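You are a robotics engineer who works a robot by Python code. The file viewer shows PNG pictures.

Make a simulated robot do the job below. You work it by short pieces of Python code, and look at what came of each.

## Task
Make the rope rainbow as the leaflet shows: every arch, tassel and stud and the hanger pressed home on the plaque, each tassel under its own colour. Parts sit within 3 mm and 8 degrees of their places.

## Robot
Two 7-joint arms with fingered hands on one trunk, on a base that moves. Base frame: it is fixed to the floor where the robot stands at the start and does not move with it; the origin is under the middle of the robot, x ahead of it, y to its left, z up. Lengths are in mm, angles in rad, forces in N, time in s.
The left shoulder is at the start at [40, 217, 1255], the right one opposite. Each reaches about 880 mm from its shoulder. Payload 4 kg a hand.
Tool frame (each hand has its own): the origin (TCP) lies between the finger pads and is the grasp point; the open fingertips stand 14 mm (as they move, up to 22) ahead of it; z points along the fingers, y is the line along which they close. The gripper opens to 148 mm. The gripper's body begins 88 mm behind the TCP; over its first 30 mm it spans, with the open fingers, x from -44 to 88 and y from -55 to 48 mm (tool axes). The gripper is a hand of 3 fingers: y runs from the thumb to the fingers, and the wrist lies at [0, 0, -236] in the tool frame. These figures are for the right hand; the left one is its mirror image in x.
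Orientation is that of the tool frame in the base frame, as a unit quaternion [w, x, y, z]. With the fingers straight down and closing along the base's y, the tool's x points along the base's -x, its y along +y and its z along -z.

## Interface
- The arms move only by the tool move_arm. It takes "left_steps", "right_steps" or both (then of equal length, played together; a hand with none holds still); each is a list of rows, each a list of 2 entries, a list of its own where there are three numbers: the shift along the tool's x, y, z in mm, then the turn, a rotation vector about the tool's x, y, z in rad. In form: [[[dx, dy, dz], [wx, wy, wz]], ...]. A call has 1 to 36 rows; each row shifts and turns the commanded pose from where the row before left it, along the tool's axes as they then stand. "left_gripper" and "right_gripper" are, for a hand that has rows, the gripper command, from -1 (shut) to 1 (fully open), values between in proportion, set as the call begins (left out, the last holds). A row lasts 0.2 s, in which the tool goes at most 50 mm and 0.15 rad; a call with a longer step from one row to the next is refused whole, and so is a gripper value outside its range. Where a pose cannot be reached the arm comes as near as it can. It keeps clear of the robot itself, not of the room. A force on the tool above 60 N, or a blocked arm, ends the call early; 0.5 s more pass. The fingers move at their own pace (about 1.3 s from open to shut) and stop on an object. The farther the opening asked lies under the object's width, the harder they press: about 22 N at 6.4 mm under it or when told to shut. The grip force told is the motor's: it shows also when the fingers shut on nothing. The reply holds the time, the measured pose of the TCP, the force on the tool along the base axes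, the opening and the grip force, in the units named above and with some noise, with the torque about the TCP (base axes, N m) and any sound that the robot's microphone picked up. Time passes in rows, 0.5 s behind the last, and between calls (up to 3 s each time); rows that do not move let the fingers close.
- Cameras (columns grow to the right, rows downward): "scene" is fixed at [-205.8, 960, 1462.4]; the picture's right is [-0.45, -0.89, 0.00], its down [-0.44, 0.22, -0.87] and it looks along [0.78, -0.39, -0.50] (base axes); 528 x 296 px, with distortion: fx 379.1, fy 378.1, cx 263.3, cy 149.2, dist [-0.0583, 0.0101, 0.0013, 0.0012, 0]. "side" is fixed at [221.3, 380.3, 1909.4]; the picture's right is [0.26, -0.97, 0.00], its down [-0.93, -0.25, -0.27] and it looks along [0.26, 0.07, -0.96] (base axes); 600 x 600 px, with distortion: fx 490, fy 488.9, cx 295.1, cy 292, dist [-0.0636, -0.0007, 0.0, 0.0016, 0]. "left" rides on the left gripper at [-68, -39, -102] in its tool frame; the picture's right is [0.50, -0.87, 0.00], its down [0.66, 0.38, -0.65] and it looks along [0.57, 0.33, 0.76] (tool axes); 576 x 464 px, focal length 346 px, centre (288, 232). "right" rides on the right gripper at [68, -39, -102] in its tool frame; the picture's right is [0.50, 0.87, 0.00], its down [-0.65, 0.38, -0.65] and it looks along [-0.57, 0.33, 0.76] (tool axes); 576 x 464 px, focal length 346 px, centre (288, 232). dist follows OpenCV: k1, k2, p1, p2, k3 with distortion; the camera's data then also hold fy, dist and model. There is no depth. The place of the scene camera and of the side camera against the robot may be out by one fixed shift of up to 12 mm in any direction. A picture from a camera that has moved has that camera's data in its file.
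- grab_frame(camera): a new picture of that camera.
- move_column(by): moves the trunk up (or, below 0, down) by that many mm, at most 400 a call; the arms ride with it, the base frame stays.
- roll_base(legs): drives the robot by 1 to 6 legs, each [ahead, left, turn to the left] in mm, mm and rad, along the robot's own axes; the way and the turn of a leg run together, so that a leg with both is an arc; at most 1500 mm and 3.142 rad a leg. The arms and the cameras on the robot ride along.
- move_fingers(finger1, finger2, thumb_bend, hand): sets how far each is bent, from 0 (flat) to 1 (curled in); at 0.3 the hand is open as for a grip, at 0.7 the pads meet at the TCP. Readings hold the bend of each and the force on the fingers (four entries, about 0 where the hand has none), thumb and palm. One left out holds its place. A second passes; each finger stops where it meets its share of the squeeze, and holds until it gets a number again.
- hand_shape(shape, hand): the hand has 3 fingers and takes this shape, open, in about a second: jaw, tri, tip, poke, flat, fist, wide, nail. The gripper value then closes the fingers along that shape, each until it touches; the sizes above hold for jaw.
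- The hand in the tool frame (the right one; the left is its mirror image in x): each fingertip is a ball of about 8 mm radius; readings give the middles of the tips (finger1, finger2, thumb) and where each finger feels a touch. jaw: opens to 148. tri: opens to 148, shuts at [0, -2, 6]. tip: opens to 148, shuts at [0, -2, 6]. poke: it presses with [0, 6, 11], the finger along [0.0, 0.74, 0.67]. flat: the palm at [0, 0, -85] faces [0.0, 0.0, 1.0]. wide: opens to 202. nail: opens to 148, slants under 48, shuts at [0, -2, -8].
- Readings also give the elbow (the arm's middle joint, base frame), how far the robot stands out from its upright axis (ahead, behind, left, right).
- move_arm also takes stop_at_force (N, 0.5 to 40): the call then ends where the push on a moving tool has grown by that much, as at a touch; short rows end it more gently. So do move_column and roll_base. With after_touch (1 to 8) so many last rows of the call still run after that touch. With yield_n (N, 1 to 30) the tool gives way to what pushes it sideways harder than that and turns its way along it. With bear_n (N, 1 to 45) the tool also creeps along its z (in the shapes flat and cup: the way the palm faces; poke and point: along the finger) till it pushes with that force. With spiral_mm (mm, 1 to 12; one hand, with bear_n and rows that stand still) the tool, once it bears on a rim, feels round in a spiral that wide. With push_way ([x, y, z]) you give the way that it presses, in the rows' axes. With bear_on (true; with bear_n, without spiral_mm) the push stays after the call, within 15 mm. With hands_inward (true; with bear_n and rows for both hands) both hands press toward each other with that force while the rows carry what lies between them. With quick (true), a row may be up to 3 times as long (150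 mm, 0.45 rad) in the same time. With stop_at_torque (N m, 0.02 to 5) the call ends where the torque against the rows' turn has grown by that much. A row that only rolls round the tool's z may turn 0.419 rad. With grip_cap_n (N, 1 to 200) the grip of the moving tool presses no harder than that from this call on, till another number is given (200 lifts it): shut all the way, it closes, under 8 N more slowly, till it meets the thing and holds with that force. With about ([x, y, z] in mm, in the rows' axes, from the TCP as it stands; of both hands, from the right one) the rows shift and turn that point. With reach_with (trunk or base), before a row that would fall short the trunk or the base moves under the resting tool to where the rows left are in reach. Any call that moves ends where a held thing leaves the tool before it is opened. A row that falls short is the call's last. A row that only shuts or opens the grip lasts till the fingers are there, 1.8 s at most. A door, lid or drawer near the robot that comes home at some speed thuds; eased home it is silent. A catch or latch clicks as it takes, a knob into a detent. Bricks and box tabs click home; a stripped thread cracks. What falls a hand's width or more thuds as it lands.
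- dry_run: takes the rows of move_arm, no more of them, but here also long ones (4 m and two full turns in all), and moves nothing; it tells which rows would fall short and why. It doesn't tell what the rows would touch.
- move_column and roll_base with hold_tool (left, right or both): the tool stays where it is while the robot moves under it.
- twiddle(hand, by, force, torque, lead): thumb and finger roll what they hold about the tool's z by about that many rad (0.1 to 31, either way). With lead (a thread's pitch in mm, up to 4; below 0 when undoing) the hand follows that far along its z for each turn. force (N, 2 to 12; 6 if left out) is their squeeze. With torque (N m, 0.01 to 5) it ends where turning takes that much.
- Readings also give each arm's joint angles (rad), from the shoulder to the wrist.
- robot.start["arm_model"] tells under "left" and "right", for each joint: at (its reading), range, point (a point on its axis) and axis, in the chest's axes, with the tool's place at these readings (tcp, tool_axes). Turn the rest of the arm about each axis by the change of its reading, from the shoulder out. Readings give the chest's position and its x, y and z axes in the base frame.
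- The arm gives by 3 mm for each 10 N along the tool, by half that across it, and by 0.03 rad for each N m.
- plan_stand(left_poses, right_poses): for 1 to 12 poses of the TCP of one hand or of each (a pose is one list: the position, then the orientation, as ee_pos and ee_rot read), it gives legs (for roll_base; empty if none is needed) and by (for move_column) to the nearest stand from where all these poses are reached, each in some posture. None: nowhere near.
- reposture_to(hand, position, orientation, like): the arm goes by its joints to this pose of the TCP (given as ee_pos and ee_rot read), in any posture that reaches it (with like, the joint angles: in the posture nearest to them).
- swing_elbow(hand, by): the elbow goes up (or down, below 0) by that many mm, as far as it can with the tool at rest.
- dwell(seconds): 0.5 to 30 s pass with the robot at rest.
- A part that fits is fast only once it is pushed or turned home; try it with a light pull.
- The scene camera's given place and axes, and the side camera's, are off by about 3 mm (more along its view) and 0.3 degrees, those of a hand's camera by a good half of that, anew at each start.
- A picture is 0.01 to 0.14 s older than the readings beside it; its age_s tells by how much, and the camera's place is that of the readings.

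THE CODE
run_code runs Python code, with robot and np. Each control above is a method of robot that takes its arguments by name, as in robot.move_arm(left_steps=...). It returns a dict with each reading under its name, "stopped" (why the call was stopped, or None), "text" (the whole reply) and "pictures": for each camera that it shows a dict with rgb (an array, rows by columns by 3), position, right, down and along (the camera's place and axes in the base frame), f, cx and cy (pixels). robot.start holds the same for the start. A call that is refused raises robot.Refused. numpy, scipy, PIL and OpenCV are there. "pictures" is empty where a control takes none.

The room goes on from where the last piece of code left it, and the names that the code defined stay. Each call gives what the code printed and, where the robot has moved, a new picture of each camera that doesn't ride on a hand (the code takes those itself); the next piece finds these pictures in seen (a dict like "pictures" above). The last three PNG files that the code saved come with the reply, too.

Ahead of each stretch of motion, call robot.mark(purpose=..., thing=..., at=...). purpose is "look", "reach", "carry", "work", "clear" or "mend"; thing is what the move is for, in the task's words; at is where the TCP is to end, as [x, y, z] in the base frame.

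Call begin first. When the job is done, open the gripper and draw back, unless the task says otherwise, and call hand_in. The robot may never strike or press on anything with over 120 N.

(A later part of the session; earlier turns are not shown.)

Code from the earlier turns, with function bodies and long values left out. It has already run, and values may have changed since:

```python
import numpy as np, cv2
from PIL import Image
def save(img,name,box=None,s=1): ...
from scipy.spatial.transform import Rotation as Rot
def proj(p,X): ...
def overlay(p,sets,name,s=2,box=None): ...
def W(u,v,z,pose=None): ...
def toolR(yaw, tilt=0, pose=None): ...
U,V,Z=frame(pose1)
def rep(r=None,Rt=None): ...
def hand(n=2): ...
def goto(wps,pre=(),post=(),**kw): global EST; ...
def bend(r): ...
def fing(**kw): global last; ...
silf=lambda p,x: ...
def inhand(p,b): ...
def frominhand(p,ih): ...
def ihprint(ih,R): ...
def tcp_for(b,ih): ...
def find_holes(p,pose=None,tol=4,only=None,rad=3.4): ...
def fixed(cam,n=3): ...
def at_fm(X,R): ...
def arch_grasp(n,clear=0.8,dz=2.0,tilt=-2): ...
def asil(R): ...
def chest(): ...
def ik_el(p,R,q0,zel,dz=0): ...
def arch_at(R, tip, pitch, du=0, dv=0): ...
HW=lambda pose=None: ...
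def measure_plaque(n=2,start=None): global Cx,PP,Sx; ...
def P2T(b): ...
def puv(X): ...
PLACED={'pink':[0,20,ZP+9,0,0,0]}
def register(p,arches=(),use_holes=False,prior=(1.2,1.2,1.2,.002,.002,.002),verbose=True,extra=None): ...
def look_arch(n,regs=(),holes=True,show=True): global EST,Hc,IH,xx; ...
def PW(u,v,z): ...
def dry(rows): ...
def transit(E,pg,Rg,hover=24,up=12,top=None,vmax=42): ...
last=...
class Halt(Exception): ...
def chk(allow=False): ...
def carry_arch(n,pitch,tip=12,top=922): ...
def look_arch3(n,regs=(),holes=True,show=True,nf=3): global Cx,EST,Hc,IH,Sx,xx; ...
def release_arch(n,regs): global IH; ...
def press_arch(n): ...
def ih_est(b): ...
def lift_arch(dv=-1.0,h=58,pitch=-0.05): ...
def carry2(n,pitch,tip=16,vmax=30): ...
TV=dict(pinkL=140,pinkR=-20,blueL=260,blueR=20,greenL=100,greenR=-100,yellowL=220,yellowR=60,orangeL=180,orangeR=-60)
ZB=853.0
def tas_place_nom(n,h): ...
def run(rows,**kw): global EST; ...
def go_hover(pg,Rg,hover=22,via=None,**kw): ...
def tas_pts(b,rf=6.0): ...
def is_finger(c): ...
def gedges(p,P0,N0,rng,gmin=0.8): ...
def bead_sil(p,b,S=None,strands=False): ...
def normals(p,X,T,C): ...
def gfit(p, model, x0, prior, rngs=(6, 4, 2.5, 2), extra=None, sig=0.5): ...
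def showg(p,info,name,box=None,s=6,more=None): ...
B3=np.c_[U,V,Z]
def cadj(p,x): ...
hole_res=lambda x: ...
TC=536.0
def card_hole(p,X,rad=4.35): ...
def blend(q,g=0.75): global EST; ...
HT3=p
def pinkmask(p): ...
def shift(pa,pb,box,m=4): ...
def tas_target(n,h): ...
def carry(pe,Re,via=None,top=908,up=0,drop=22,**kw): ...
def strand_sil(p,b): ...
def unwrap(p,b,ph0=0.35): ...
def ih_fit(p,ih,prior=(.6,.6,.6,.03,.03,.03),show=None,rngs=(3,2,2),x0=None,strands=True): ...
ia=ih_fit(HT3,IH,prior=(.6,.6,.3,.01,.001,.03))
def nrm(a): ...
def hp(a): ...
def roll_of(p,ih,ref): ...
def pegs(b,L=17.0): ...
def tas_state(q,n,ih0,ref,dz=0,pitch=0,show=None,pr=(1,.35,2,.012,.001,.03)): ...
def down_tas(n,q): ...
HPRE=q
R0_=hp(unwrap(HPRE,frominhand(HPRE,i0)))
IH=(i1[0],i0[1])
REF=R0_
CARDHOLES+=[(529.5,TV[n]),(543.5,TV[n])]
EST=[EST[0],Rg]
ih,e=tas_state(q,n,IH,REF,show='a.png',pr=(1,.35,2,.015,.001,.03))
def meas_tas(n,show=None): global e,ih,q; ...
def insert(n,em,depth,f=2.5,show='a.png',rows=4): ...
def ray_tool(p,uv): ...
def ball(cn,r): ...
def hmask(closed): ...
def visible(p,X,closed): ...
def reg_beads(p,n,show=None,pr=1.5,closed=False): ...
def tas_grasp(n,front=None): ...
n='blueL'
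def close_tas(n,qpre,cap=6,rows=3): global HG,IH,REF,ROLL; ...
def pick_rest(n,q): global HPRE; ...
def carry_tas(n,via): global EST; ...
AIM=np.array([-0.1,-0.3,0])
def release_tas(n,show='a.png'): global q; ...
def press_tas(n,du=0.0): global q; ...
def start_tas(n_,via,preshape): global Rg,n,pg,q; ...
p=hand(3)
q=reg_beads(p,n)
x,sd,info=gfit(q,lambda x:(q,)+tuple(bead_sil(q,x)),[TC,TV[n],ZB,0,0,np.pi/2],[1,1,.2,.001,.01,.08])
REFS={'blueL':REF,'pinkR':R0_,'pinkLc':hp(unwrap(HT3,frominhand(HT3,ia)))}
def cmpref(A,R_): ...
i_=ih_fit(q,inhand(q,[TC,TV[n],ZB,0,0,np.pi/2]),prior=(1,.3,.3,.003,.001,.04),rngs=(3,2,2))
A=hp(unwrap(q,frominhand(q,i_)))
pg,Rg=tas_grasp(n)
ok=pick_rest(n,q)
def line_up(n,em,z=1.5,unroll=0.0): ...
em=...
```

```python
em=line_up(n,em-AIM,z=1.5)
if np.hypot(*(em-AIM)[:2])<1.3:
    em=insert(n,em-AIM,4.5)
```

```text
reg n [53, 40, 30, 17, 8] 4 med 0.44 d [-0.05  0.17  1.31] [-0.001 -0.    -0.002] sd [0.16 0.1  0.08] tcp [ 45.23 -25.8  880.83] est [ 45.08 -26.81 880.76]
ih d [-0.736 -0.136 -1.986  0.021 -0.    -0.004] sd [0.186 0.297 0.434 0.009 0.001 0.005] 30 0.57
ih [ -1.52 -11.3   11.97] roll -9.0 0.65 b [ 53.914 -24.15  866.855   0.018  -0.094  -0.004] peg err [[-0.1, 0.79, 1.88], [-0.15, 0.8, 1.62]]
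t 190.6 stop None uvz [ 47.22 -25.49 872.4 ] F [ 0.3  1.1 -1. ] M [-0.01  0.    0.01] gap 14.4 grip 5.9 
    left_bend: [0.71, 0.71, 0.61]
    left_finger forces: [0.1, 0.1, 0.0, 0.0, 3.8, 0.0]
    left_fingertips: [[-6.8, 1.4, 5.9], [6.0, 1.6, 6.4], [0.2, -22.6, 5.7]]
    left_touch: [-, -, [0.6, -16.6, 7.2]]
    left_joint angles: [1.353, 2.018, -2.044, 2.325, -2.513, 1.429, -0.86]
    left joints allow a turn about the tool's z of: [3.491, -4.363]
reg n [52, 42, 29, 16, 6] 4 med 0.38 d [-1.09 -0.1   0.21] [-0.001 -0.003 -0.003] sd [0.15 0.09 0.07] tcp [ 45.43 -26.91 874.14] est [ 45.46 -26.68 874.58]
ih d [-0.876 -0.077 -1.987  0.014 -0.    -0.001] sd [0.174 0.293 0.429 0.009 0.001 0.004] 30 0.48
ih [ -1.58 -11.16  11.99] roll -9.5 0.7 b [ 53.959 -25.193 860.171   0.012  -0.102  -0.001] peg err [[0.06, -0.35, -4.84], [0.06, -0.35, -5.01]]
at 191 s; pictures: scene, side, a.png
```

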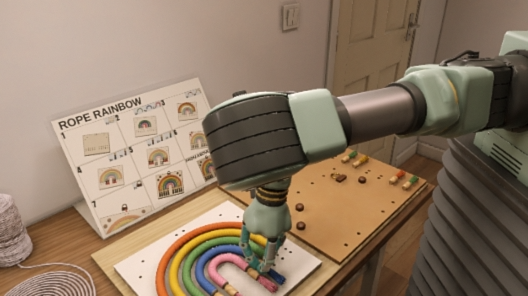

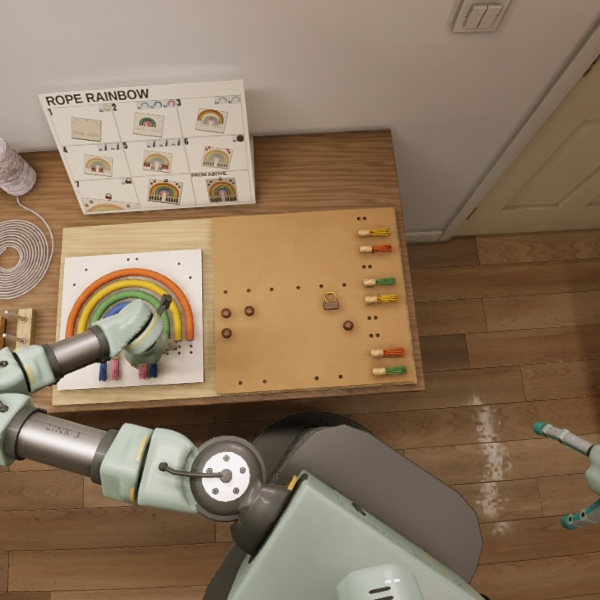

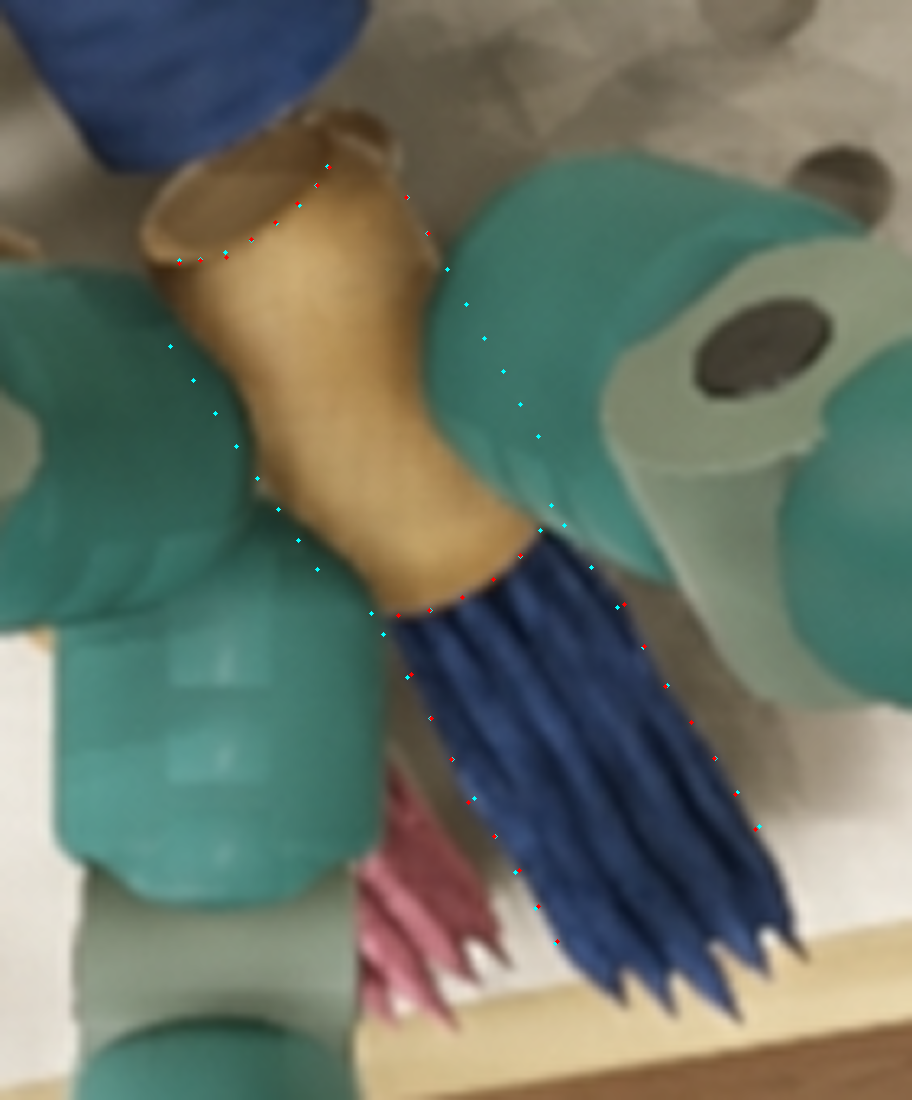

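```python
def release_tas(n,show='a.png'):
    global q
    if n[-1]=='L': fing(finger1=0.703,finger2=0.703,thumb_bend=0.608)
    else: fing(finger1=0.706,finger2=0.706,thumb_bend=0.585)
    rep(); p=hand(2); q=register(p,arches=tuple(PLACED),use_holes=True); blend(q,0.8); out=[]
    for st,sh in ((tas_target(n,0),show),(frominhand(q,ih),'c.png')):
        i_=(inhand(q,st)[0],inhand(q,tas_target(n,0))[1]); i_=ih_fit(q,i_,prior=(1,.5,2,.03,.001,.02),rngs=(3,2,2),show=sh)
        d=frominhand(q,i_)-tas_target(n,0); r=roll_of(q,i_,REF); out.append((d,r)); print('  from',st[:3].round(1),'->',d.round(2),round(np.degrees(r[0]),1),r[1])
        if abs(d[0])<1.2 and abs(d[2])<1.6 and r[1]>0.6 and abs(r[0])<0.1: return True
    return False
ok=release_tas(n)
if ok: print(press_tas(n))
```

```text
t 191.5 stop None uvz [ 47.54 -25.49 872.4 ] F [ 0.4 -0.1 -0.3] M [ 0.02  0.   -0.01] gap 19.6 grip 0.0 
    left_mean force: [-0.07, 0.35, 0.04]
    left_bend: [0.7, 0.7, 0.58]
    left_finger forces: [0.0, 0.1, 0.1, 0.1, 0.1, 0.0]
    left_fingertips: [[-6.9, 3.8, 6.2], [7.3, 3.9, 6.2], [0.0, -29.6, 5.9]]
    left_joint angles: [1.353, 2.018, -2.044, 2.325, -2.513, 1.429, -0.86]
reg n [50, 45, 29, 16, 7] 3 med 0.38 d [-1.02 -0.1   0.16] [-0.001 -0.003 -0.003] sd [0.15 0.1  0.08] tcp [ 45.74 -26.92 874.11] est [ 45.43 -26.91 874.14]
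ih d [ 0.176  0.145  0.325  0.01   0.    -0.015] sd [0.229 0.356 0.494 0.011 0.001 0.005] 48 0.54
  from [ 55.6 -24.6 856.2] -> [ 0.18  0.15  0.32  0.01 -0.   -0.01] 0.0 0.74
reg n [56, 49, 30, 21, 10] 3 med 0.43 d [-1.56 -1.06  1.53] [-0.001 -0.002 -0.002] sd [0.17 0.11 0.09] tcp [ 60.82 -25.83 883.12] est [ 61.48 -26.06 883.23]
fm [ 55.024 -25.937 878.399]
t 194.2 stop stopped in row 5 (left hand): the force on the tool changed by as much as was asked; the commanded pose now lies on the row's line, as far along as the tool got uvz [ 63.3  -27.93 875.8 ] F [ 1.1 -0.5  2.6] M [ 0.    0.   -0.01] gap 19.1 grip 2.1 
    left_bend: [0.7, 0.7, 0.58]
    left_finger forces: [1.7, 2.2, 0.1, 0.0, 0.1, 0.0]
    left_fingertips: [[-6.7, 3.7, 5.0], [7.3, 3.9, 6.2], [0.0, -29.6, 5.9]]
    left_touch: [[-3.9, 1.9, 10.8], [4.7, 1.8, 11.5], -]
    left_joint angles: [1.339, 1.979, -2.025, 2.36, -2.525, 1.463, -0.805]
    left joints allow a turn about the tool's z of: [3.491, -4.363]
    heard: snap
    stopped in row 5 (left hand): the force on the tool changed by as much as was asked; the commanded pose now lies on the row's line, as far along as the tool got
reg n [58, 43, 30, 19, 11] 2 med 0.37 d [-1.02 -0.67  1.23] [-0.002 -0.002 -0.001] sd [0.17 0.11 0.09] tcp [ 62.27 -26.91 877.35] est [ 63.3  -27.93 875.8 ]
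fm [ 56.414 -27.007 872.619]
True
at 194 s; pictures: scene, side, a.png
```

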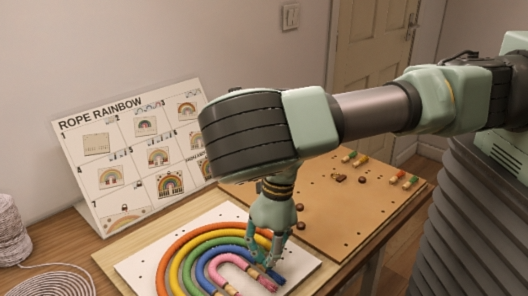

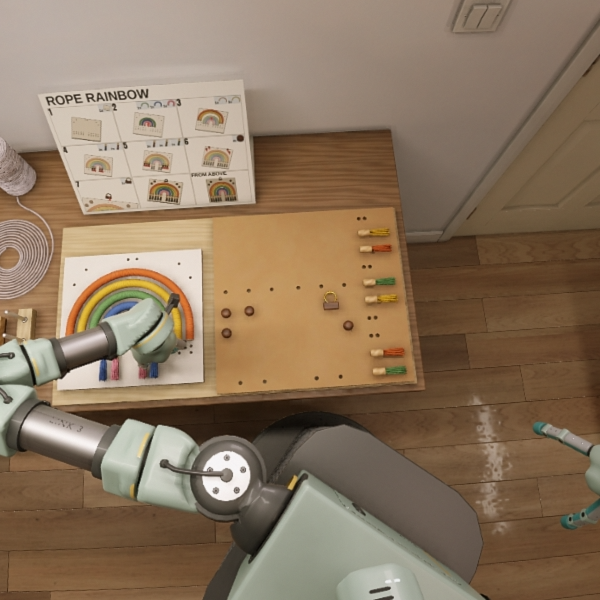

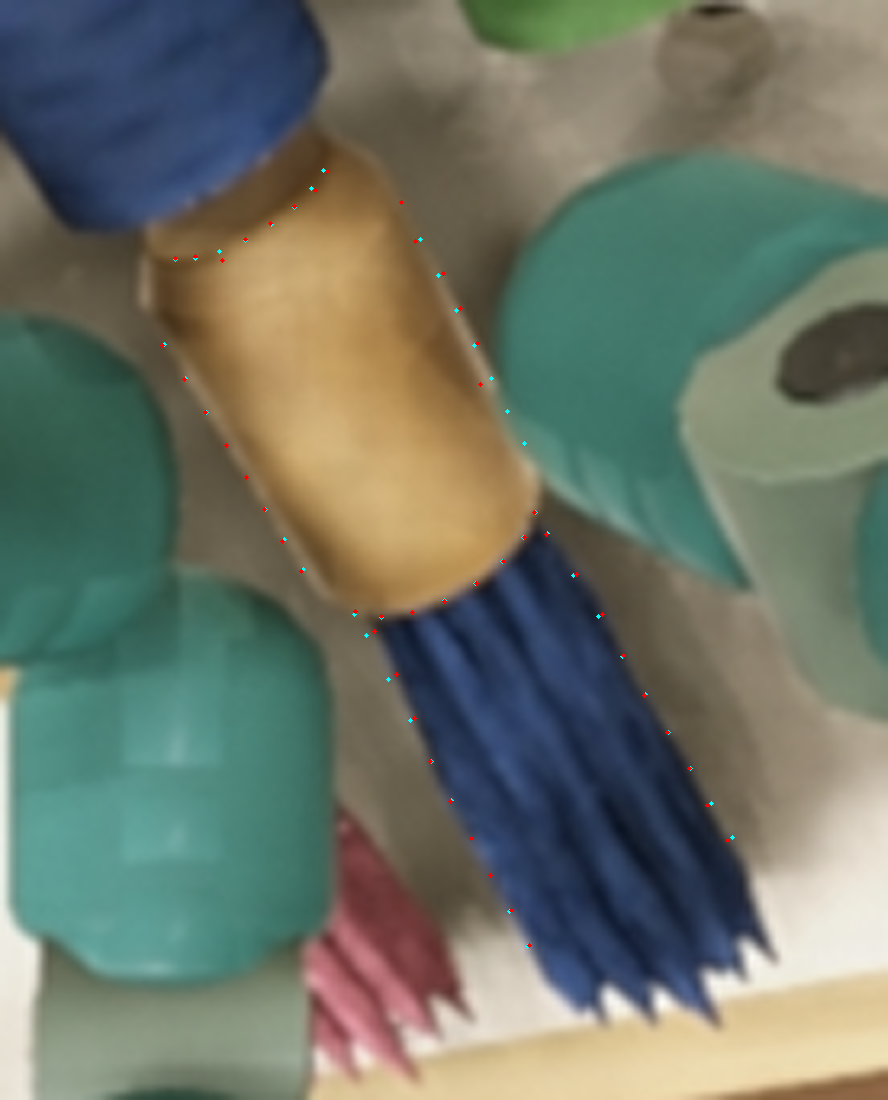

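```python
def tas_grasp(n,front=None):
    tilt=8.0 if n[-1]=='L' else -7.0; R=toolR(270,tilt)
    return W(TC,TV[n],ZB)-R@[-1.5,-12.6,8.6 if n[-1]=='L' else 9.0],R
def fetch(n_,via1,via2):
    global em,pg,Rg,q
    x,info=start_tas(n_,via1,True); v0=TV[n]
    if abs(x[0]-TC)>1.2 or abs(x[1]-v0)>1.5 or info['n']<20: raise Halt('bead off')
    if abs(x[1]-v0)>0.3:
        TV[n]=v0+(x[1]-v0)*1.5; q=reg_beads(hand(2),n); pg,Rg=tas_grasp(n)
    if not pick_rest(n,q): raise Halt('not closed')
    CARDHOLES[-2:]=[(529.5,round(v0)),(543.5,round(v0))]
    if last['left_finger forces'][4]<2.3 or IH[0][2]>10.3: raise Halt('grip')
    em=carry_tas(n,via2)
    overlay(q,[(HW(),(0,255,0)),(pegs(frominhand(q,ih)),(0,255,255))],'b.png',s=2)
fetch('greenL',(280,70),(270,70))
```

```text
(early stop) [ 62.875 -25.773 876.4  ]
t 199.5 stop None uvz [537.55  81.51 881.2 ] F [-0.8  0.8 -0.7] M [ 0.02 -0.03 -0.01] gap 20.5 grip 0.0 rot [0.006 0.003 0.002]
    left_bend: [0.69, 0.69, 0.58]
    left_finger forces: [0.0, 0.0, 0.1, 0.0, 0.1, 0.0]
    left_fingertips: [[-9.5, 5.1, 5.5], [7.7, 5.0, 6.1], [0.0, -29.6, 5.9]]
    left_joint angles: [1.358, 0.695, -1.684, 1.868, -2.471, 1.714, 1.358]
    left joints allow a turn about the tool's z of: [4.712, -1.92]
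beads [-60, 60, 100, 180, 220] holes 2 n 85 med 0.39 d [-0.5  -1.04  1.42] sd [0.25 0.16 0.15] tcp [537.74  81.56 883.44] est [537.5   83.26 881.55]
target [536.05  99.99 853.04   0.     0.     1.57] 31 0.39
beads [-60, 60, 100, 180, 220] holes 2 n 84 med 0.34 d [ 0.13 -0.86  1.85] sd [0.2  0.12 0.14] tcp [537.59  86.32 860.1 ] est [537.5   86.33 859.76]
bead in tool [ -1.62 -12.56   8.92]
t 201.0 stop None uvz [537.03  87.4  858.5 ] F [-0.9 -0.3  2.4] M [0.   0.03 0.01] gap 20.6 grip 0.3 
    left_bend: [0.69, 0.69, 0.58]
    left_finger forces: [0.9, 0.2, 0.0, 0.0, 0.0, 0.0]
    left_fingertips: [[-9.5, 5.1, 5.5], [7.7, 5.0, 6.1], [0.0, -29.6, 5.9]]
    left_touch: [[-4.6, 7.9, 15.4], -, -]
    left_joint angles: [1.307, 0.691, -1.681, 1.819, -2.482, 1.662, 1.349]
    left joints allow a turn about the tool's z of: [4.712, -1.92]
ih d [ 0.014 -0.002  0.035  0.     0.     0.009] sd [0.053 0.14  0.218 0.003 0.001 0.002] 47 0.33
t 202.2 stop None uvz [537.03  87.4  858.6 ] F [-0.1  0.4  1.1] M [ 0.03 -0.02  0.03] gap 15.7 grip 5.9 
    left_mean force: [-0.29, 0.23, 1.59]
    left_bend: [0.71, 0.71, 0.61]
    left_finger forces: [0.1, 0.0, 0.0, 0.0, 5.7, 0.1]
    left_fingertips: [[-4.8, 2.4, 6.2], [6.3, 2.0, 6.7], [0.3, -25.5, 5.5]]
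    left_touch: [-, -, [0.1, -19.5, 8.2]]
    left_joint angles: [1.307, 0.691, -1.681, 1.82, -2.484, 1.662, 1.351]
    left joints allow a turn about the tool's z of: [4.712, -1.92]
ih d [-0.544 -0.16  -0.133  0.002  0.     0.002] sd [0.077 0.176 0.281 0.004 0.001 0.002] 36 0.26
pre [ -1.62 -12.58   8.89] IH [ -1.46 -12.24   8.75] roll 2.0 0.97
plaque n [18, 12] rms 0.08 uv [-0.343  3.877] yaw -0.0003
rows 17
t 206.2 stop None uvz [-95.24 -24.79 878.5 ] F [-0.3 -0.3 -0.2] M [0.01 0.02 0.01] gap 13.6 grip 5.2 rot [-0.004 -0.002  0.008]
    left_bend: [0.7, 0.71, 0.61]
    left_finger forces: [0.0, 0.0, 0.0, 0.0, 3.0, 0.1]
    left_fingertips: [[-4.8, 2.4, 6.2], [6.3, 2.0, 6.7], [0.6, -24.1, 5.2]]
    left_touch: [-, -, [0.2, -17.8, 8.0]]
    left_joint angles: [1.328, 2.244, -2.039, 1.698, -1.587, 1.065, -1.934]
    left joints allow a turn about the tool's z of: [1.047, -4.887]
reg n [11, 18, 24, 19, 26] 0 med 0.27 d [-0.38 -0.17  0.79] [-0.     0.001  0.001] sd [0.26 0.24 0.14] tcp [-96.04 -24.84 879.47] est [-95.71 -25.89 880.14]
ih d [ 0.133 -0.205 -3.283  0.018 -0.    -0.015] sd [0.101 0.292 0.448 0.009 0.001 0.003] 35 0.45
ih [ -1.26 -11.92  12.02] roll 12.0 0.73 b [-82.562 -23.678 869.217   0.015   0.209  -0.007] peg err [[-3.69, 1.19, 4.51], [-3.8, 1.19, 4.3]]
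at 206 s; pictures: scene, side, a.png, b.png
```

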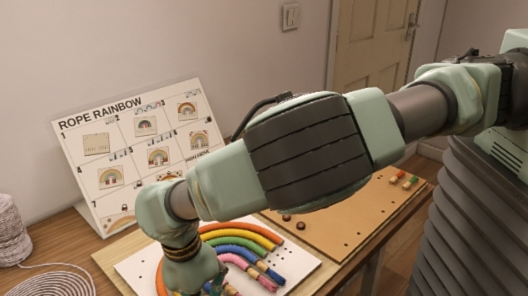

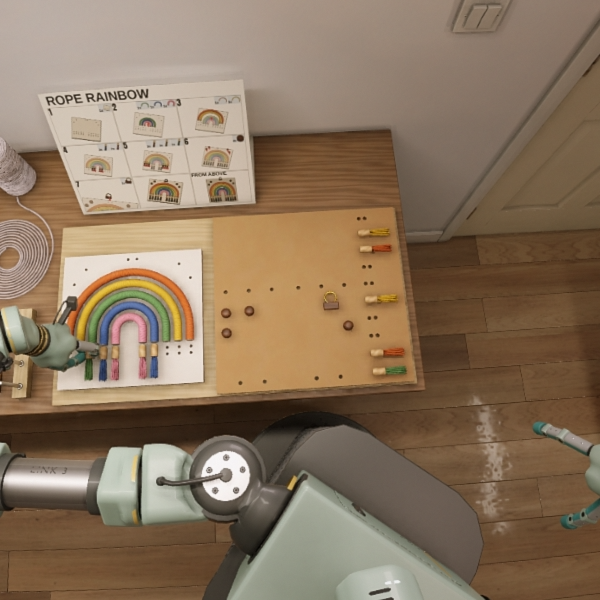

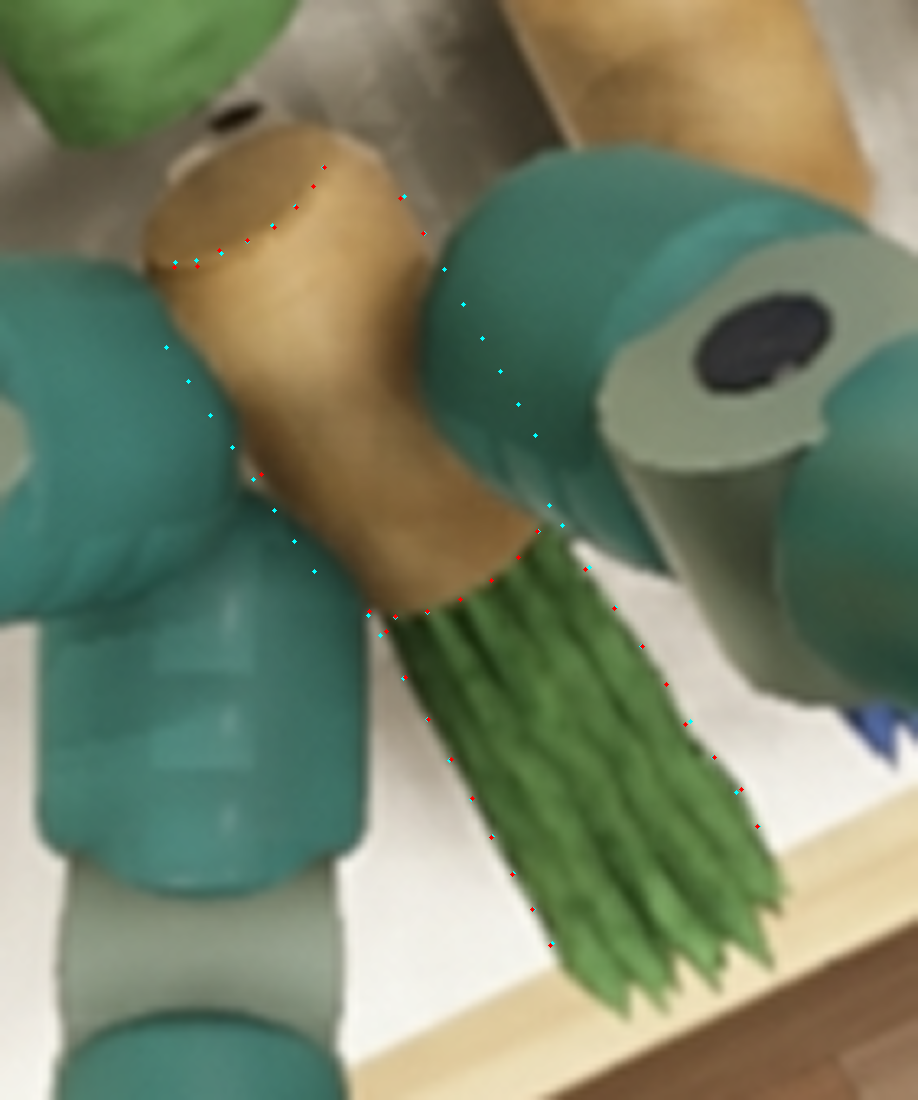

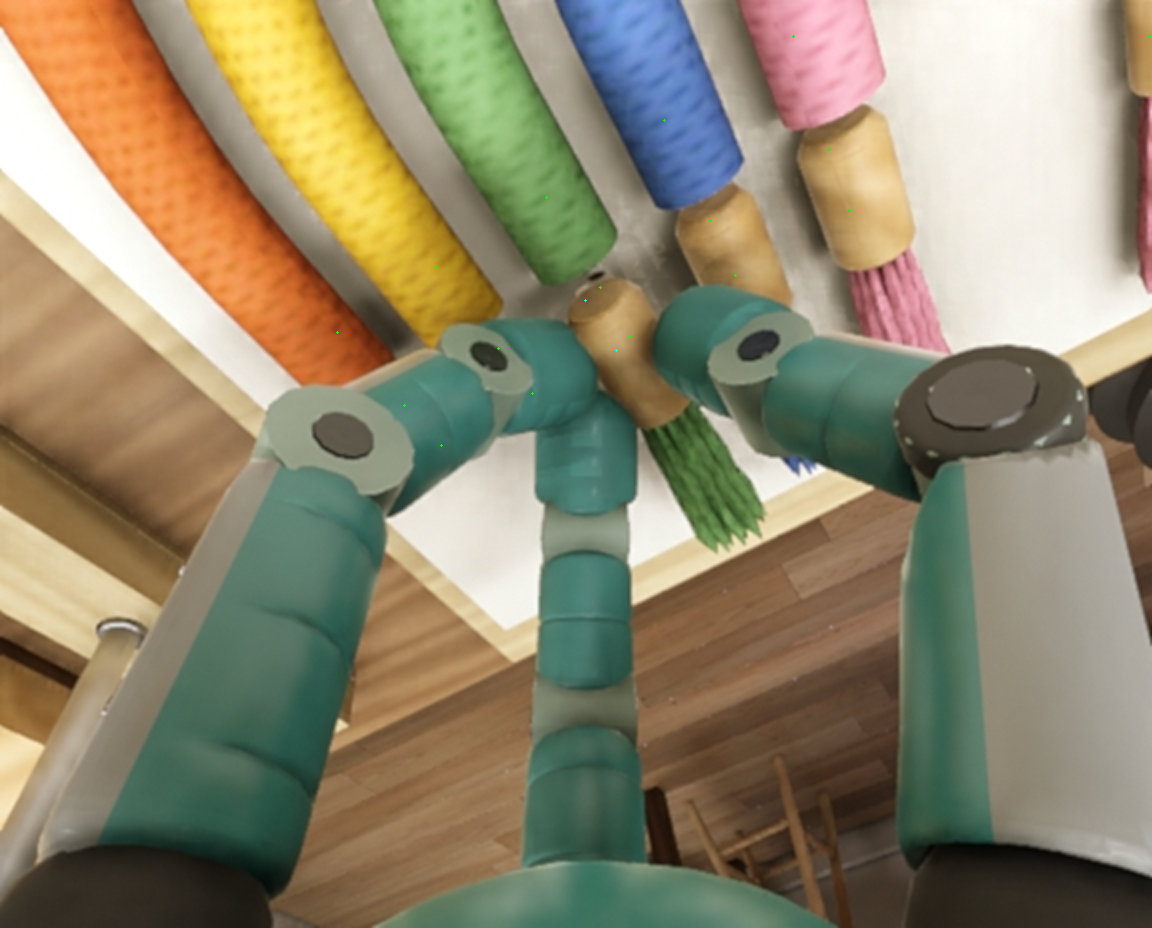

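```python
def place_rest(n,depth=4.5):
    global em
    roll=frominhand(q,ih)[4]; un=-np.sign(roll)*min(np.radians(4.5),max(0,abs(roll)-np.radians(6.5)))
    if abs(un)<np.radians(1.6): un=0.0
    if un or np.hypot(*(em-AIM)[:2])>1.0 or em[2]>3.2: em=line_up(n,em-AIM,z=2.0 if un else 1.5,unroll=un)
    if np.hypot(*(em-AIM)[:2])>1.25: em=line_up(n,em-AIM,z=1.5)
    if np.hypot(*(em-AIM)[:2])>1.3: raise Halt('not lined up')
    em=insert(n,em-AIM,depth)
    return em[2]<-3 and np.hypot(*(em-AIM)[:2])<1.0
print(place_rest(n))
```

```text
reg n [11, 17, 24, 24, 24] 0 med 0.25 d [-0.16  0.21  0.08] [0.    0.001 0.003] sd [0.25 0.24 0.13] tcp [-94.44 -27.17 876.87] est [-94.84 -26.18 876.2 ]
ih d [ 0.099 -0.062 -3.147  0.012 -0.    -0.014] sd [0.093 0.292 0.449 0.01  0.001 0.003] 34 0.47
ih [ -1.4  -11.91  11.88] roll 13.0 0.76 b [-80.221 -25.947 867.862   0.009   0.146  -0.01 ] peg err [[-0.28, -1.18, 2.92], [-0.43, -1.18, 2.8]]
t 208.6 stop None uvz [-94.24 -26.82 867.4 ] F [-0.7  0.   1. ] M [ 0.    0.   -0.01] gap 13.6 grip 5.0 
    left_bend: [0.7, 0.71, 0.61]
    left_finger forces: [0.0, 0.0, 0.0, 0.0, 3.1, 0.0]
    left_fingertips: [[-4.8, 2.4, 6.2], [6.3, 2.0, 6.7], [0.6, -24.1, 5.2]]
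    left_touch: [-, -, [0.8, -18.3, 8.0]]
    left_joint angles: [1.395, 2.238, -2.094, 1.614, -1.491, 1.1, -2.079]
    left joints allow a turn about the tool's z of: [0.873, -6.283]
reg n [11, 18, 23, 20, 22] 0 med 0.21 d [ 0.85 -0.13  0.6 ] [0.    0.001 0.001] sd [0.24 0.22 0.12] tcp [-94.77 -26.15 868.75] est [-94.57 -26.47 869.5 ]
ih d [ 0.1   -0.17  -3.103  0.019 -0.    -0.013] sd [0.087 0.292 0.451 0.009 0.001 0.003] 34 0.55
ih [ -1.3  -11.91  11.83] roll 13.0 0.72 b [-80.55  -25.041 859.8     0.016   0.146  -0.01 ] peg err [[-0.6, -0.16, -5.09], [-0.75, -0.15, -5.31]]
True
at 209 s; pictures: scene, side, a.png
```

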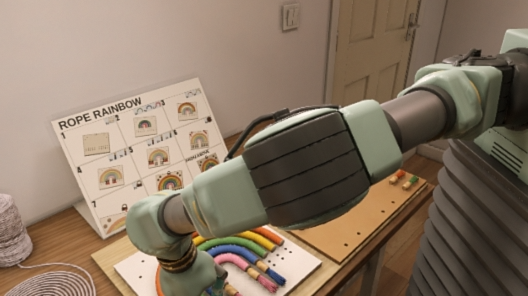

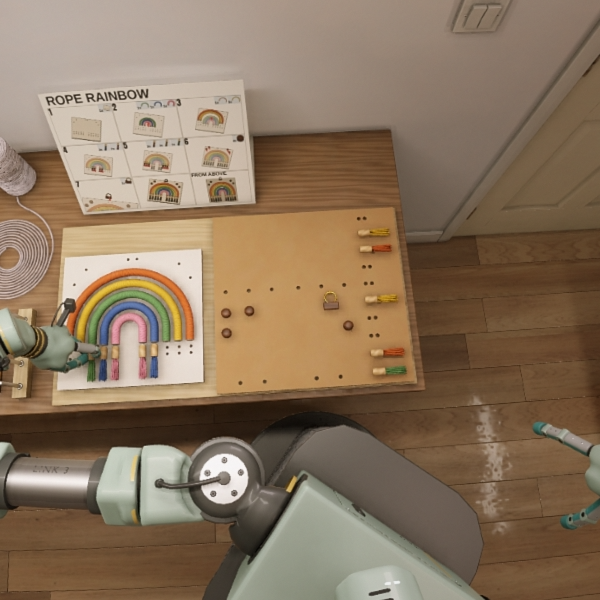

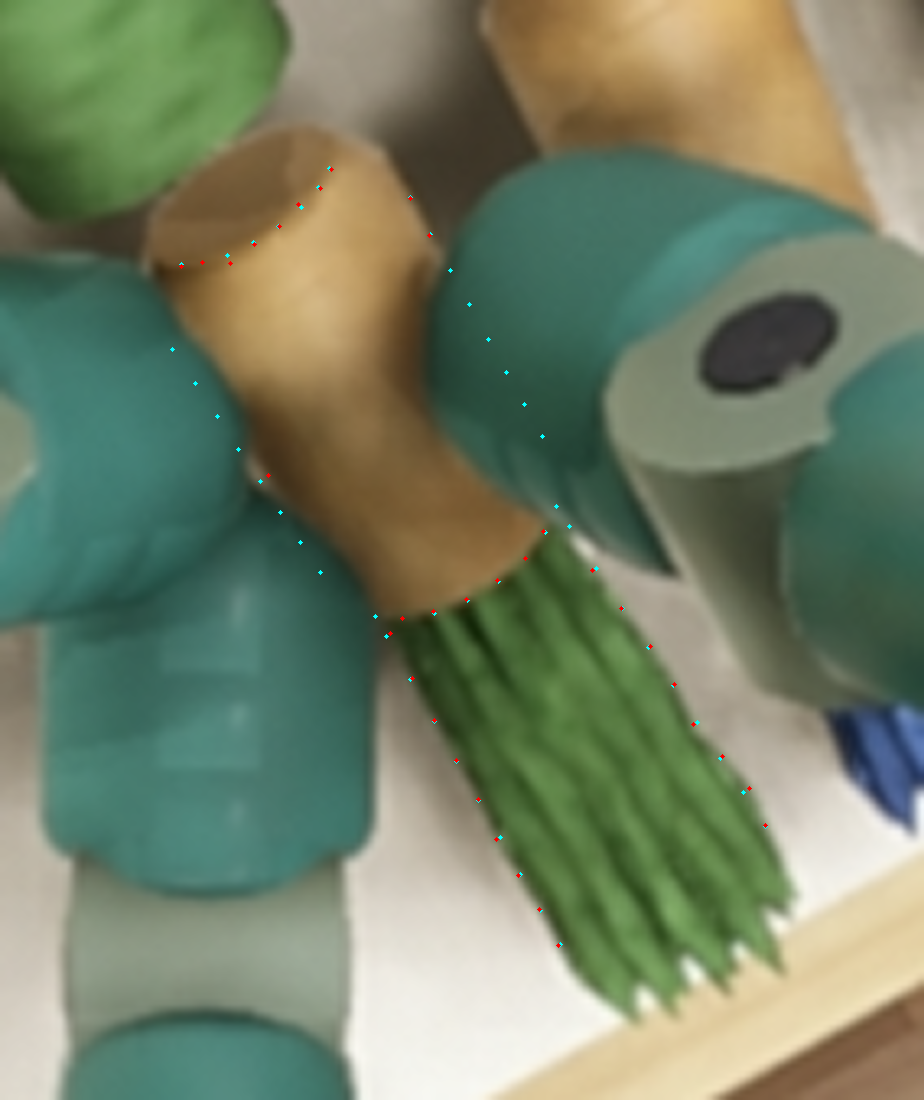

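```python
def release_tas(n,show='a.png'):
    global q
    if n[-1]=='L': fing(finger1=0.706,finger2=0.704,thumb_bend=0.606)
    else: fing(finger1=0.706,finger2=0.706,thumb_bend=0.585)
    rep(); p=hand(2); q=register(p,arches=tuple(PLACED),use_holes=True); blend(q,0.8); out=[]
    for st,sh in ((tas_target(n,0),show),(frominhand(q,ih),'c.png')):
        i_=(inhand(q,st)[0],inhand(q,tas_target(n,0))[1]); i_=ih_fit(q,i_,prior=(1,.5,2,.03,.001,.02),rngs=(3,2,2),show=sh)
        d=frominhand(q,i_)-tas_target(n,0); r=roll_of(q,i_,REF); out.append((d,r)); print('  from',st[:3].round(1),'->',d.round(2),round(np.degrees(r[0]),1),r[1])
        if abs(d[0])<1.2 and abs(d[2])<1.6 and r[1]>0.6 and abs(r[0])<0.1: return True
    return False
ok=release_tas(n)
if ok: print(press_tas(n))
```

```text
t 209.9 stop None uvz [-93.83 -26.54 867.1 ] F [ 0.1 -1.2  1.6] M [0.03 0.03 0.02] gap 17.0 grip 1.1 
    left_mean force: [-0.41, -0.84, 1.1]
    left_bend: [0.7, 0.69, 0.6]
    left_finger forces: [2.7, 0.0, 0.0, 0.0, 0.0, 0.0]
    left_fingertips: [[-6.3, 5.2, 6.2], [8.1, 4.3, 5.6], [-0.4, -28.0, 5.8]]
    left_touch: [[-14.8, 10.1, 2.8], -, -]
    left_joint angles: [1.393, 2.238, -2.093, 1.616, -1.492, 1.1, -2.079]
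reg n [11, 18, 24, 20, 21] 0 med 0.25 d [ 1.85 -0.97  1.09] [-0.     0.     0.001] sd [0.24 0.22 0.12] tcp [-94.66 -26.74 869.49] est [-94.77 -26.15 868.75]
ih d [ 0.654 -0.121 -0.274  0.015  0.    -0.004] sd [0.073 0.404 0.627 0.014 0.001 0.003] 41 0.58
  from [-82.4 -24.6 856.2] -> [ 0.65 -0.12 -0.27  0.02 -0.   -0.  ] 3.5 0.79
reg n [16, 22, 25, 22, 25] 0 med 0.27 d [-0.37 -0.36 -0.45] [-0.     0.001  0.001] sd [0.27 0.24 0.13] tcp [-79.18 -25.27 884.56] est [-78.92 -26.1  885.2 ]
fm [-82.579 -25.36  877.918]
t 213.0 stop stopped in row 5 (left hand): the force on the tool changed by as much as was asked; the commanded pose now lies on the row's line, as far along as the tool got uvz [-77.93 -27.33 877.7 ] F [-0.5 -0.7  4.2] M [-0.04  0.01 -0.02] gap 15.5 grip 2.5 
    left_bend: [0.7, 0.7, 0.6]
    left_finger forces: [2.2, 3.5, 0.0, 0.0, 0.1, 0.0]
    left_fingertips: [[-6.7, 3.9, 5.7], [6.4, 3.1, 6.4], [-0.4, -28.0, 5.8]]
    left_touch: [[-1.8, 4.5, 11.2], [2.7, 5.5, 12.2], -]
    left_joint angles: [1.37, 2.248, -2.059, 1.688, -1.524, 1.096, -2.005]
    left joints allow a turn about the tool's z of: [0.873, -5.061]
    heard: snap
    stopped in row 5 (left hand): the force on the tool changed by as much as was asked; the commanded pose now lies on the row's line, as far along as the tool got
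reg n [16, 22, 25, 21, 23] 0 med 0.21 d [-0.73  0.22  0.19] [0.    0.002 0.001] sd [0.25 0.23 0.12] tcp [-79.1  -26.31 878.85] est [-77.93 -27.33 877.7 ]
fm [-82.534 -26.323 872.149]
True
at 213 s; pictures: scene, side, a.png
```

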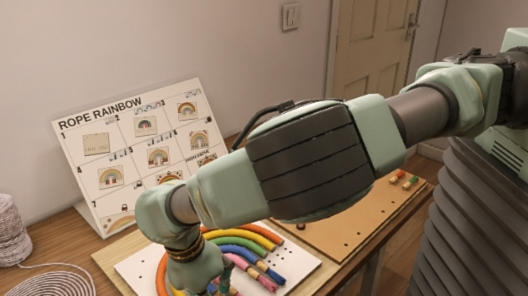

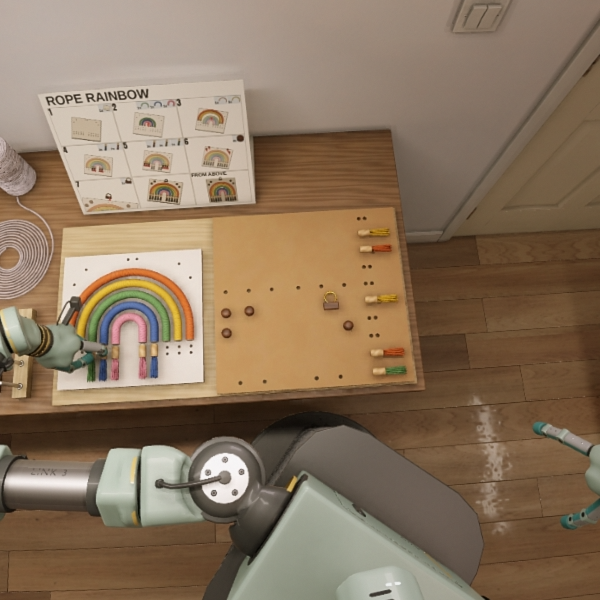

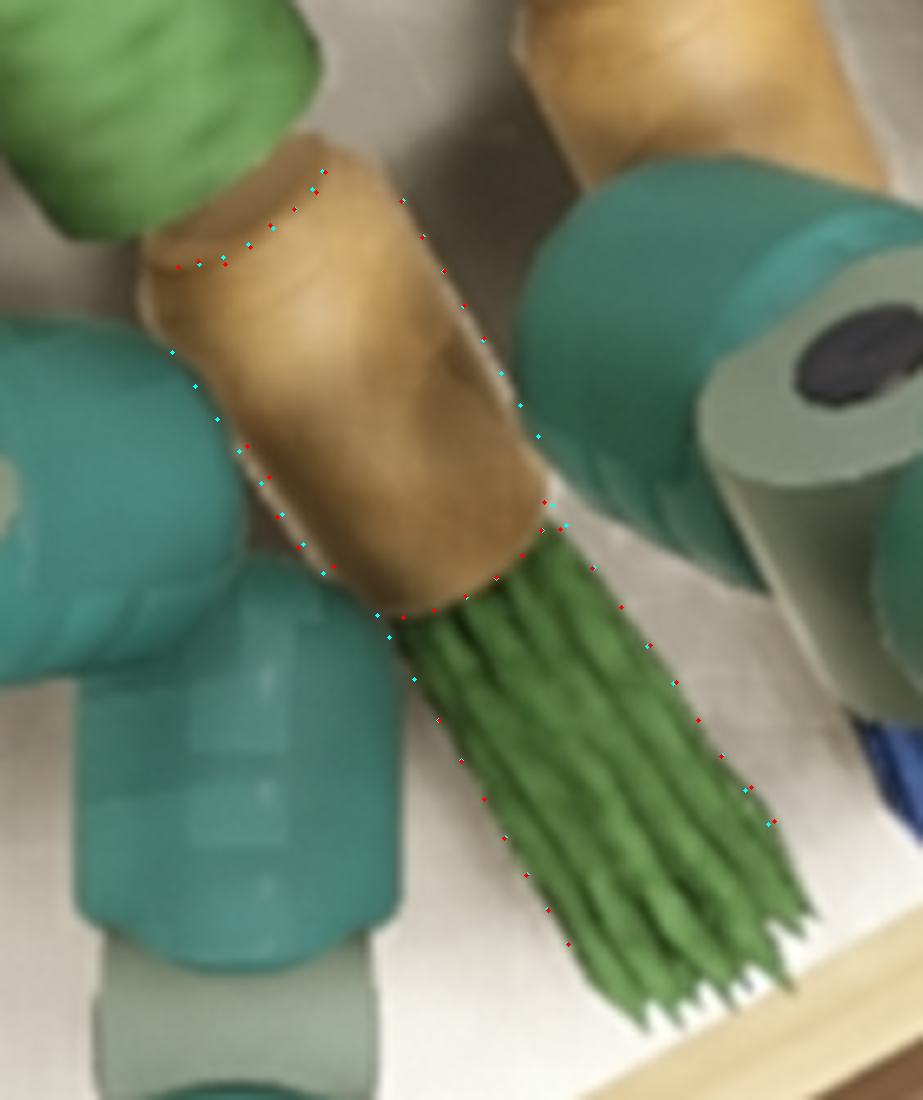

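```python
def tas_grasp(n,front=None):
    tilt=8.0 if n[-1]=='L' else -7.0; R=toolR(270,tilt)
    return W(TC,TV[n],ZB)-R@[-2.8 if n[-1]=='L' else -1.8,-12.6,8.6 if n[-1]=='L' else 9.0],R
def pick_rest(n,q):
    global HPRE
    q,d=down_tas(n,q); HPRE=q; rep()
    if abs(d[1]+12.6)<1.4 and abs(d[0]+2.2)<2.3 and d[2]<10.6: close_tas(n,q); return True
    return False
fetch('greenR',(270,50),(290,45))
```

```text
(early stop) [-76.547 -24.847 887.2  ]
t 219.2 stop None uvz [ 537.02 -112.59  882.7 ] F [ 1.1  1.2 -0.3] M [-0.01  0.   -0.02] gap 21.1 grip 0.1 rot [-0.005  0.005 -0.   ]
    left_bend: [0.69, 0.69, 0.57]
    left_finger forces: [0.0, 0.0, 0.1, 0.0, 0.0, 0.0]
    left_fingertips: [[-7.8, 4.8, 5.9], [9.2, 4.9, 6.2], [0.1, -30.8, 6.1]]
    left_joint angles: [1.21, 0.559, -1.606, 2.189, -2.416, 1.792, 1.728]
    left joints allow a turn about the tool's z of: [5.236, -1.745]
beads [-100, -60] holes 2 n 50 med 0.24 d [ 0.98 -0.77  1.24] sd [0.24 0.26 0.18] tcp [ 536.94 -112.76  883.11] est [ 537.8  -108.73  885.3 ]
target [536.01 -99.97 853.03  -0.    -0.     1.57] 27 0.25
beads [-100, -60] holes 0 n 44 med 0.39 d [1.21 0.35 0.47] sd [0.22 0.25 0.24] tcp [ 538.1  -110.35  864.76] est [ 537.8  -111.41  863.47]
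bead in tool [ -2.07 -11.69  10.43]
t 220.6 stop None uvz [ 537.4  -108.71  864.1 ] F [ 0.6 -0.3  0.2] M [-0.01 -0.01  0.04] gap 21.1 grip 0.0 
    left_bend: [0.69, 0.69, 0.57]
    left_finger forces: [0.1, 0.0, 0.0, 0.0, 0.1, 0.0]
    left_fingertips: [[-7.8, 4.8, 5.9], [9.2, 4.9, 6.2], [0.1, -30.8, 6.1]]
    left_joint angles: [1.187, 0.559, -1.641, 2.159, -2.442, 1.745, 1.731]
    left joints allow a turn about the tool's z of: [5.411, -1.745]
ih d [ 0.063  0.035  0.092 -0.    -0.     0.004] sd [0.097 0.15  0.217 0.003 0.001 0.003] 46 0.54
t 221.7 stop None uvz [ 537.72 -109.03  864.1 ] F [-0.2  0.4  0. ] M [ 0.   -0.02 -0.01] gap 15.6 grip 6.1 
    left_mean force: [-0.12, -0.14, 0.29]
    left_bend: [0.71, 0.7, 0.6]
    left_finger forces: [0.0, 0.0, 0.1, 0.0, 4.0, 0.0]
    left_fingertips: [[-5.8, 2.2, 5.7], [7.0, 3.7, 5.7], [0.7, -24.6, 4.6]]
    left_touch: [-, -, [0.1, -18.5, 7.2]]
    left_joint angles: [1.189, 0.557, -1.641, 2.159, -2.442, 1.745, 1.731]
    left joints allow a turn about the tool's z of: [5.411, -1.745]
ih d [-0.361  0.001  0.147 -0.001  0.    -0.01 ] sd [0.121 0.179 0.275 0.004 0.001 0.003] 37 0.4
pre [ -2.1  -11.75  10.33] IH [ -2.1  -12.42  10.03] roll -3.5 0.97
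plaque n [16, 12] rms 0.09 uv [-0.34   3.878] yaw -0.0003
rows 15
t 222.8 stop stopped in row 4 (left hand): the held thing left the tool; the commanded pose is now the measured one uvz [ 526.76 -102.74  890.9 ] F [0.3 1.3 0.6] M [0.02 0.03 0.01] gap 6.5 grip 0.0 
    left_bend: [0.7, 0.7, 0.65]
    left_finger forces: [0.0, 0.0, 0.0, 0.1, 0.1, 0.1]
    left_fingertips: [[-6.1, 2.4, 6.8], [6.8, 1.7, 6.1], [0.6, -18.7, 5.6]]
    left_joint angles: [1.246, 0.595, -1.621, 2.213, -2.389, 1.778, 1.679]
    left joints allow a turn about the tool's z of: [5.236, -1.745]
    stopped in row 4 (left hand): the held thing left the tool; the commanded pose is now the measured one
Traceback (most recent call last):
  File "code125", line 14, in fetch
    em=carry_tas(n,via2)
  File "code114", line 6, in carry_tas
    pe,Re=tcp_for(tas_target(n,17),IH); carry(pe,Re,via=via,up=16)
                                        ~~~~~^^^^^^^^^^^^^^^^^^^^^
  File "code94", line 16, in carry
    print('rows',len(rows)); run(rows,**kw); chk(); rep(Rt=Re)
                                             ~~~^^
  File "code57", line 5, in chk
    if bad or (last['stopped'] and not allow): rep(); raise Halt(str(last['stopped'])+str(bad))
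                                                      ^^^^^^^^^^^^^^^^^^^^^^^^^^^^^^^^^^^^^^^^^
Halt: stopped in row 4 (left hand): the held thing left the tool; the commanded pose is now the measured one[]
at 223 s; pictures: scene, side, b.png, a.png
```

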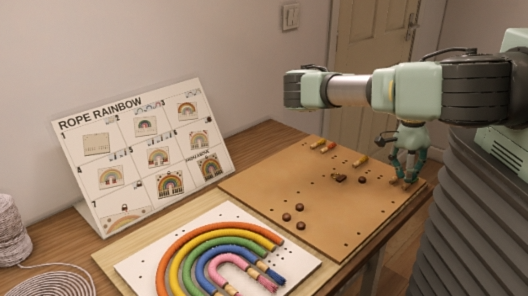

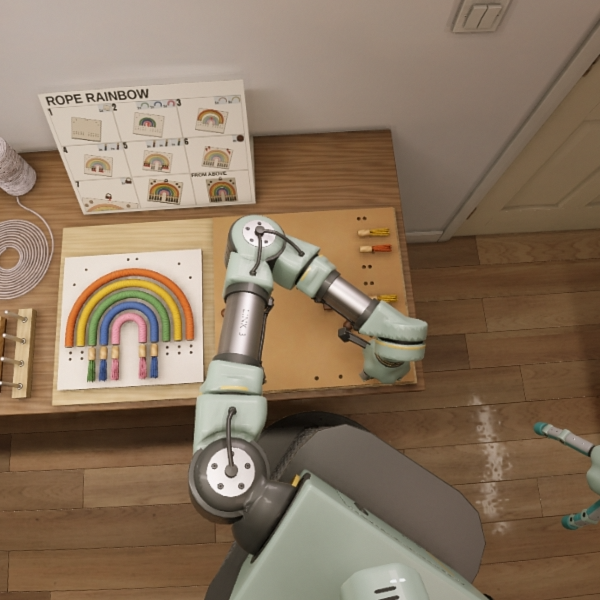

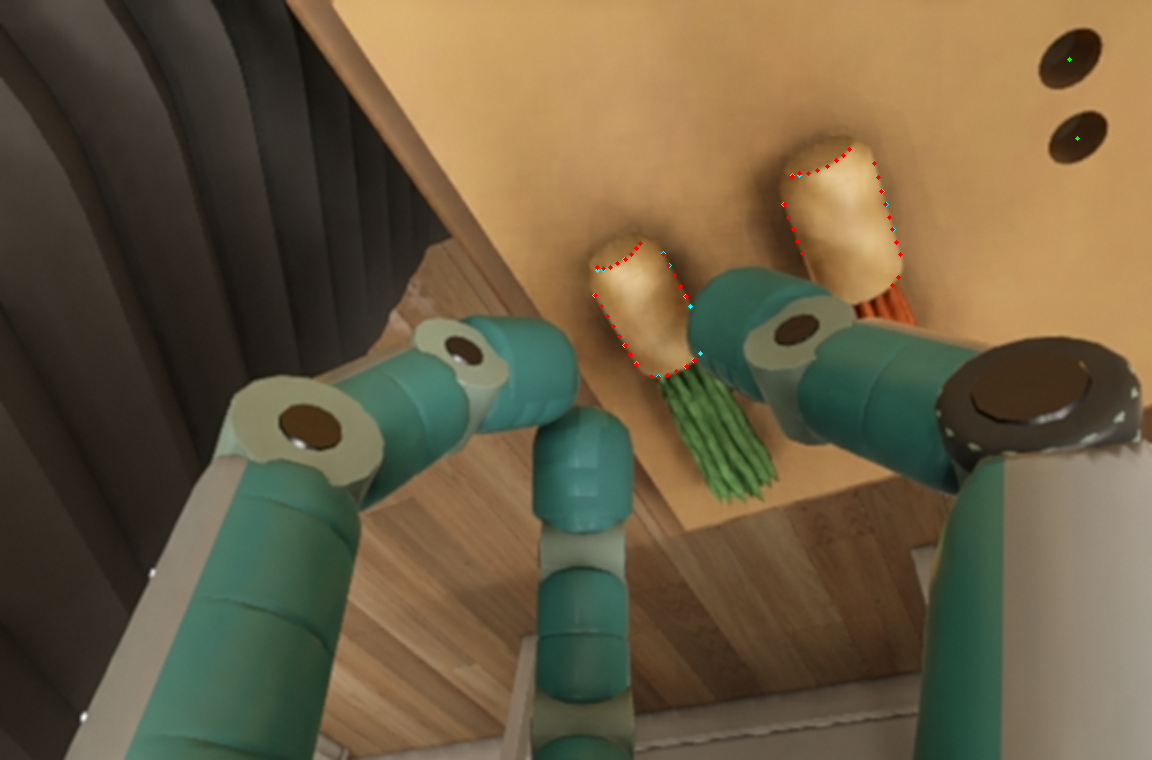

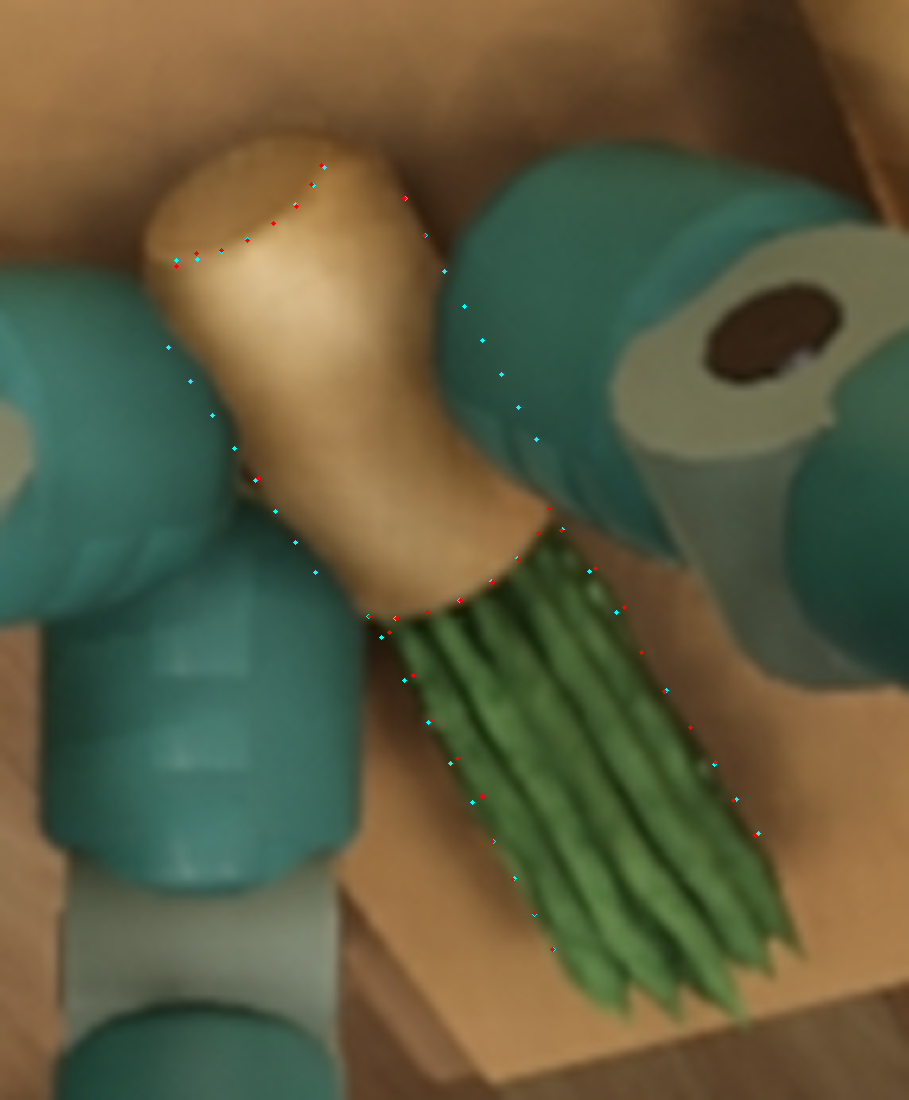

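```python
p=hand(3); HD=p; save(p['rgb'],'a.png',s=2)
C_=fixed('scene',4); c=proj(C_,W(545,-90,850))[0].astype(int); save(C_['rgb'],'b.png',box=(c[0]-40,c[1]-35,c[0]+40,c[1]+25),s=13)
```

```text
at 223 s; pictures: a.png, b.png
```

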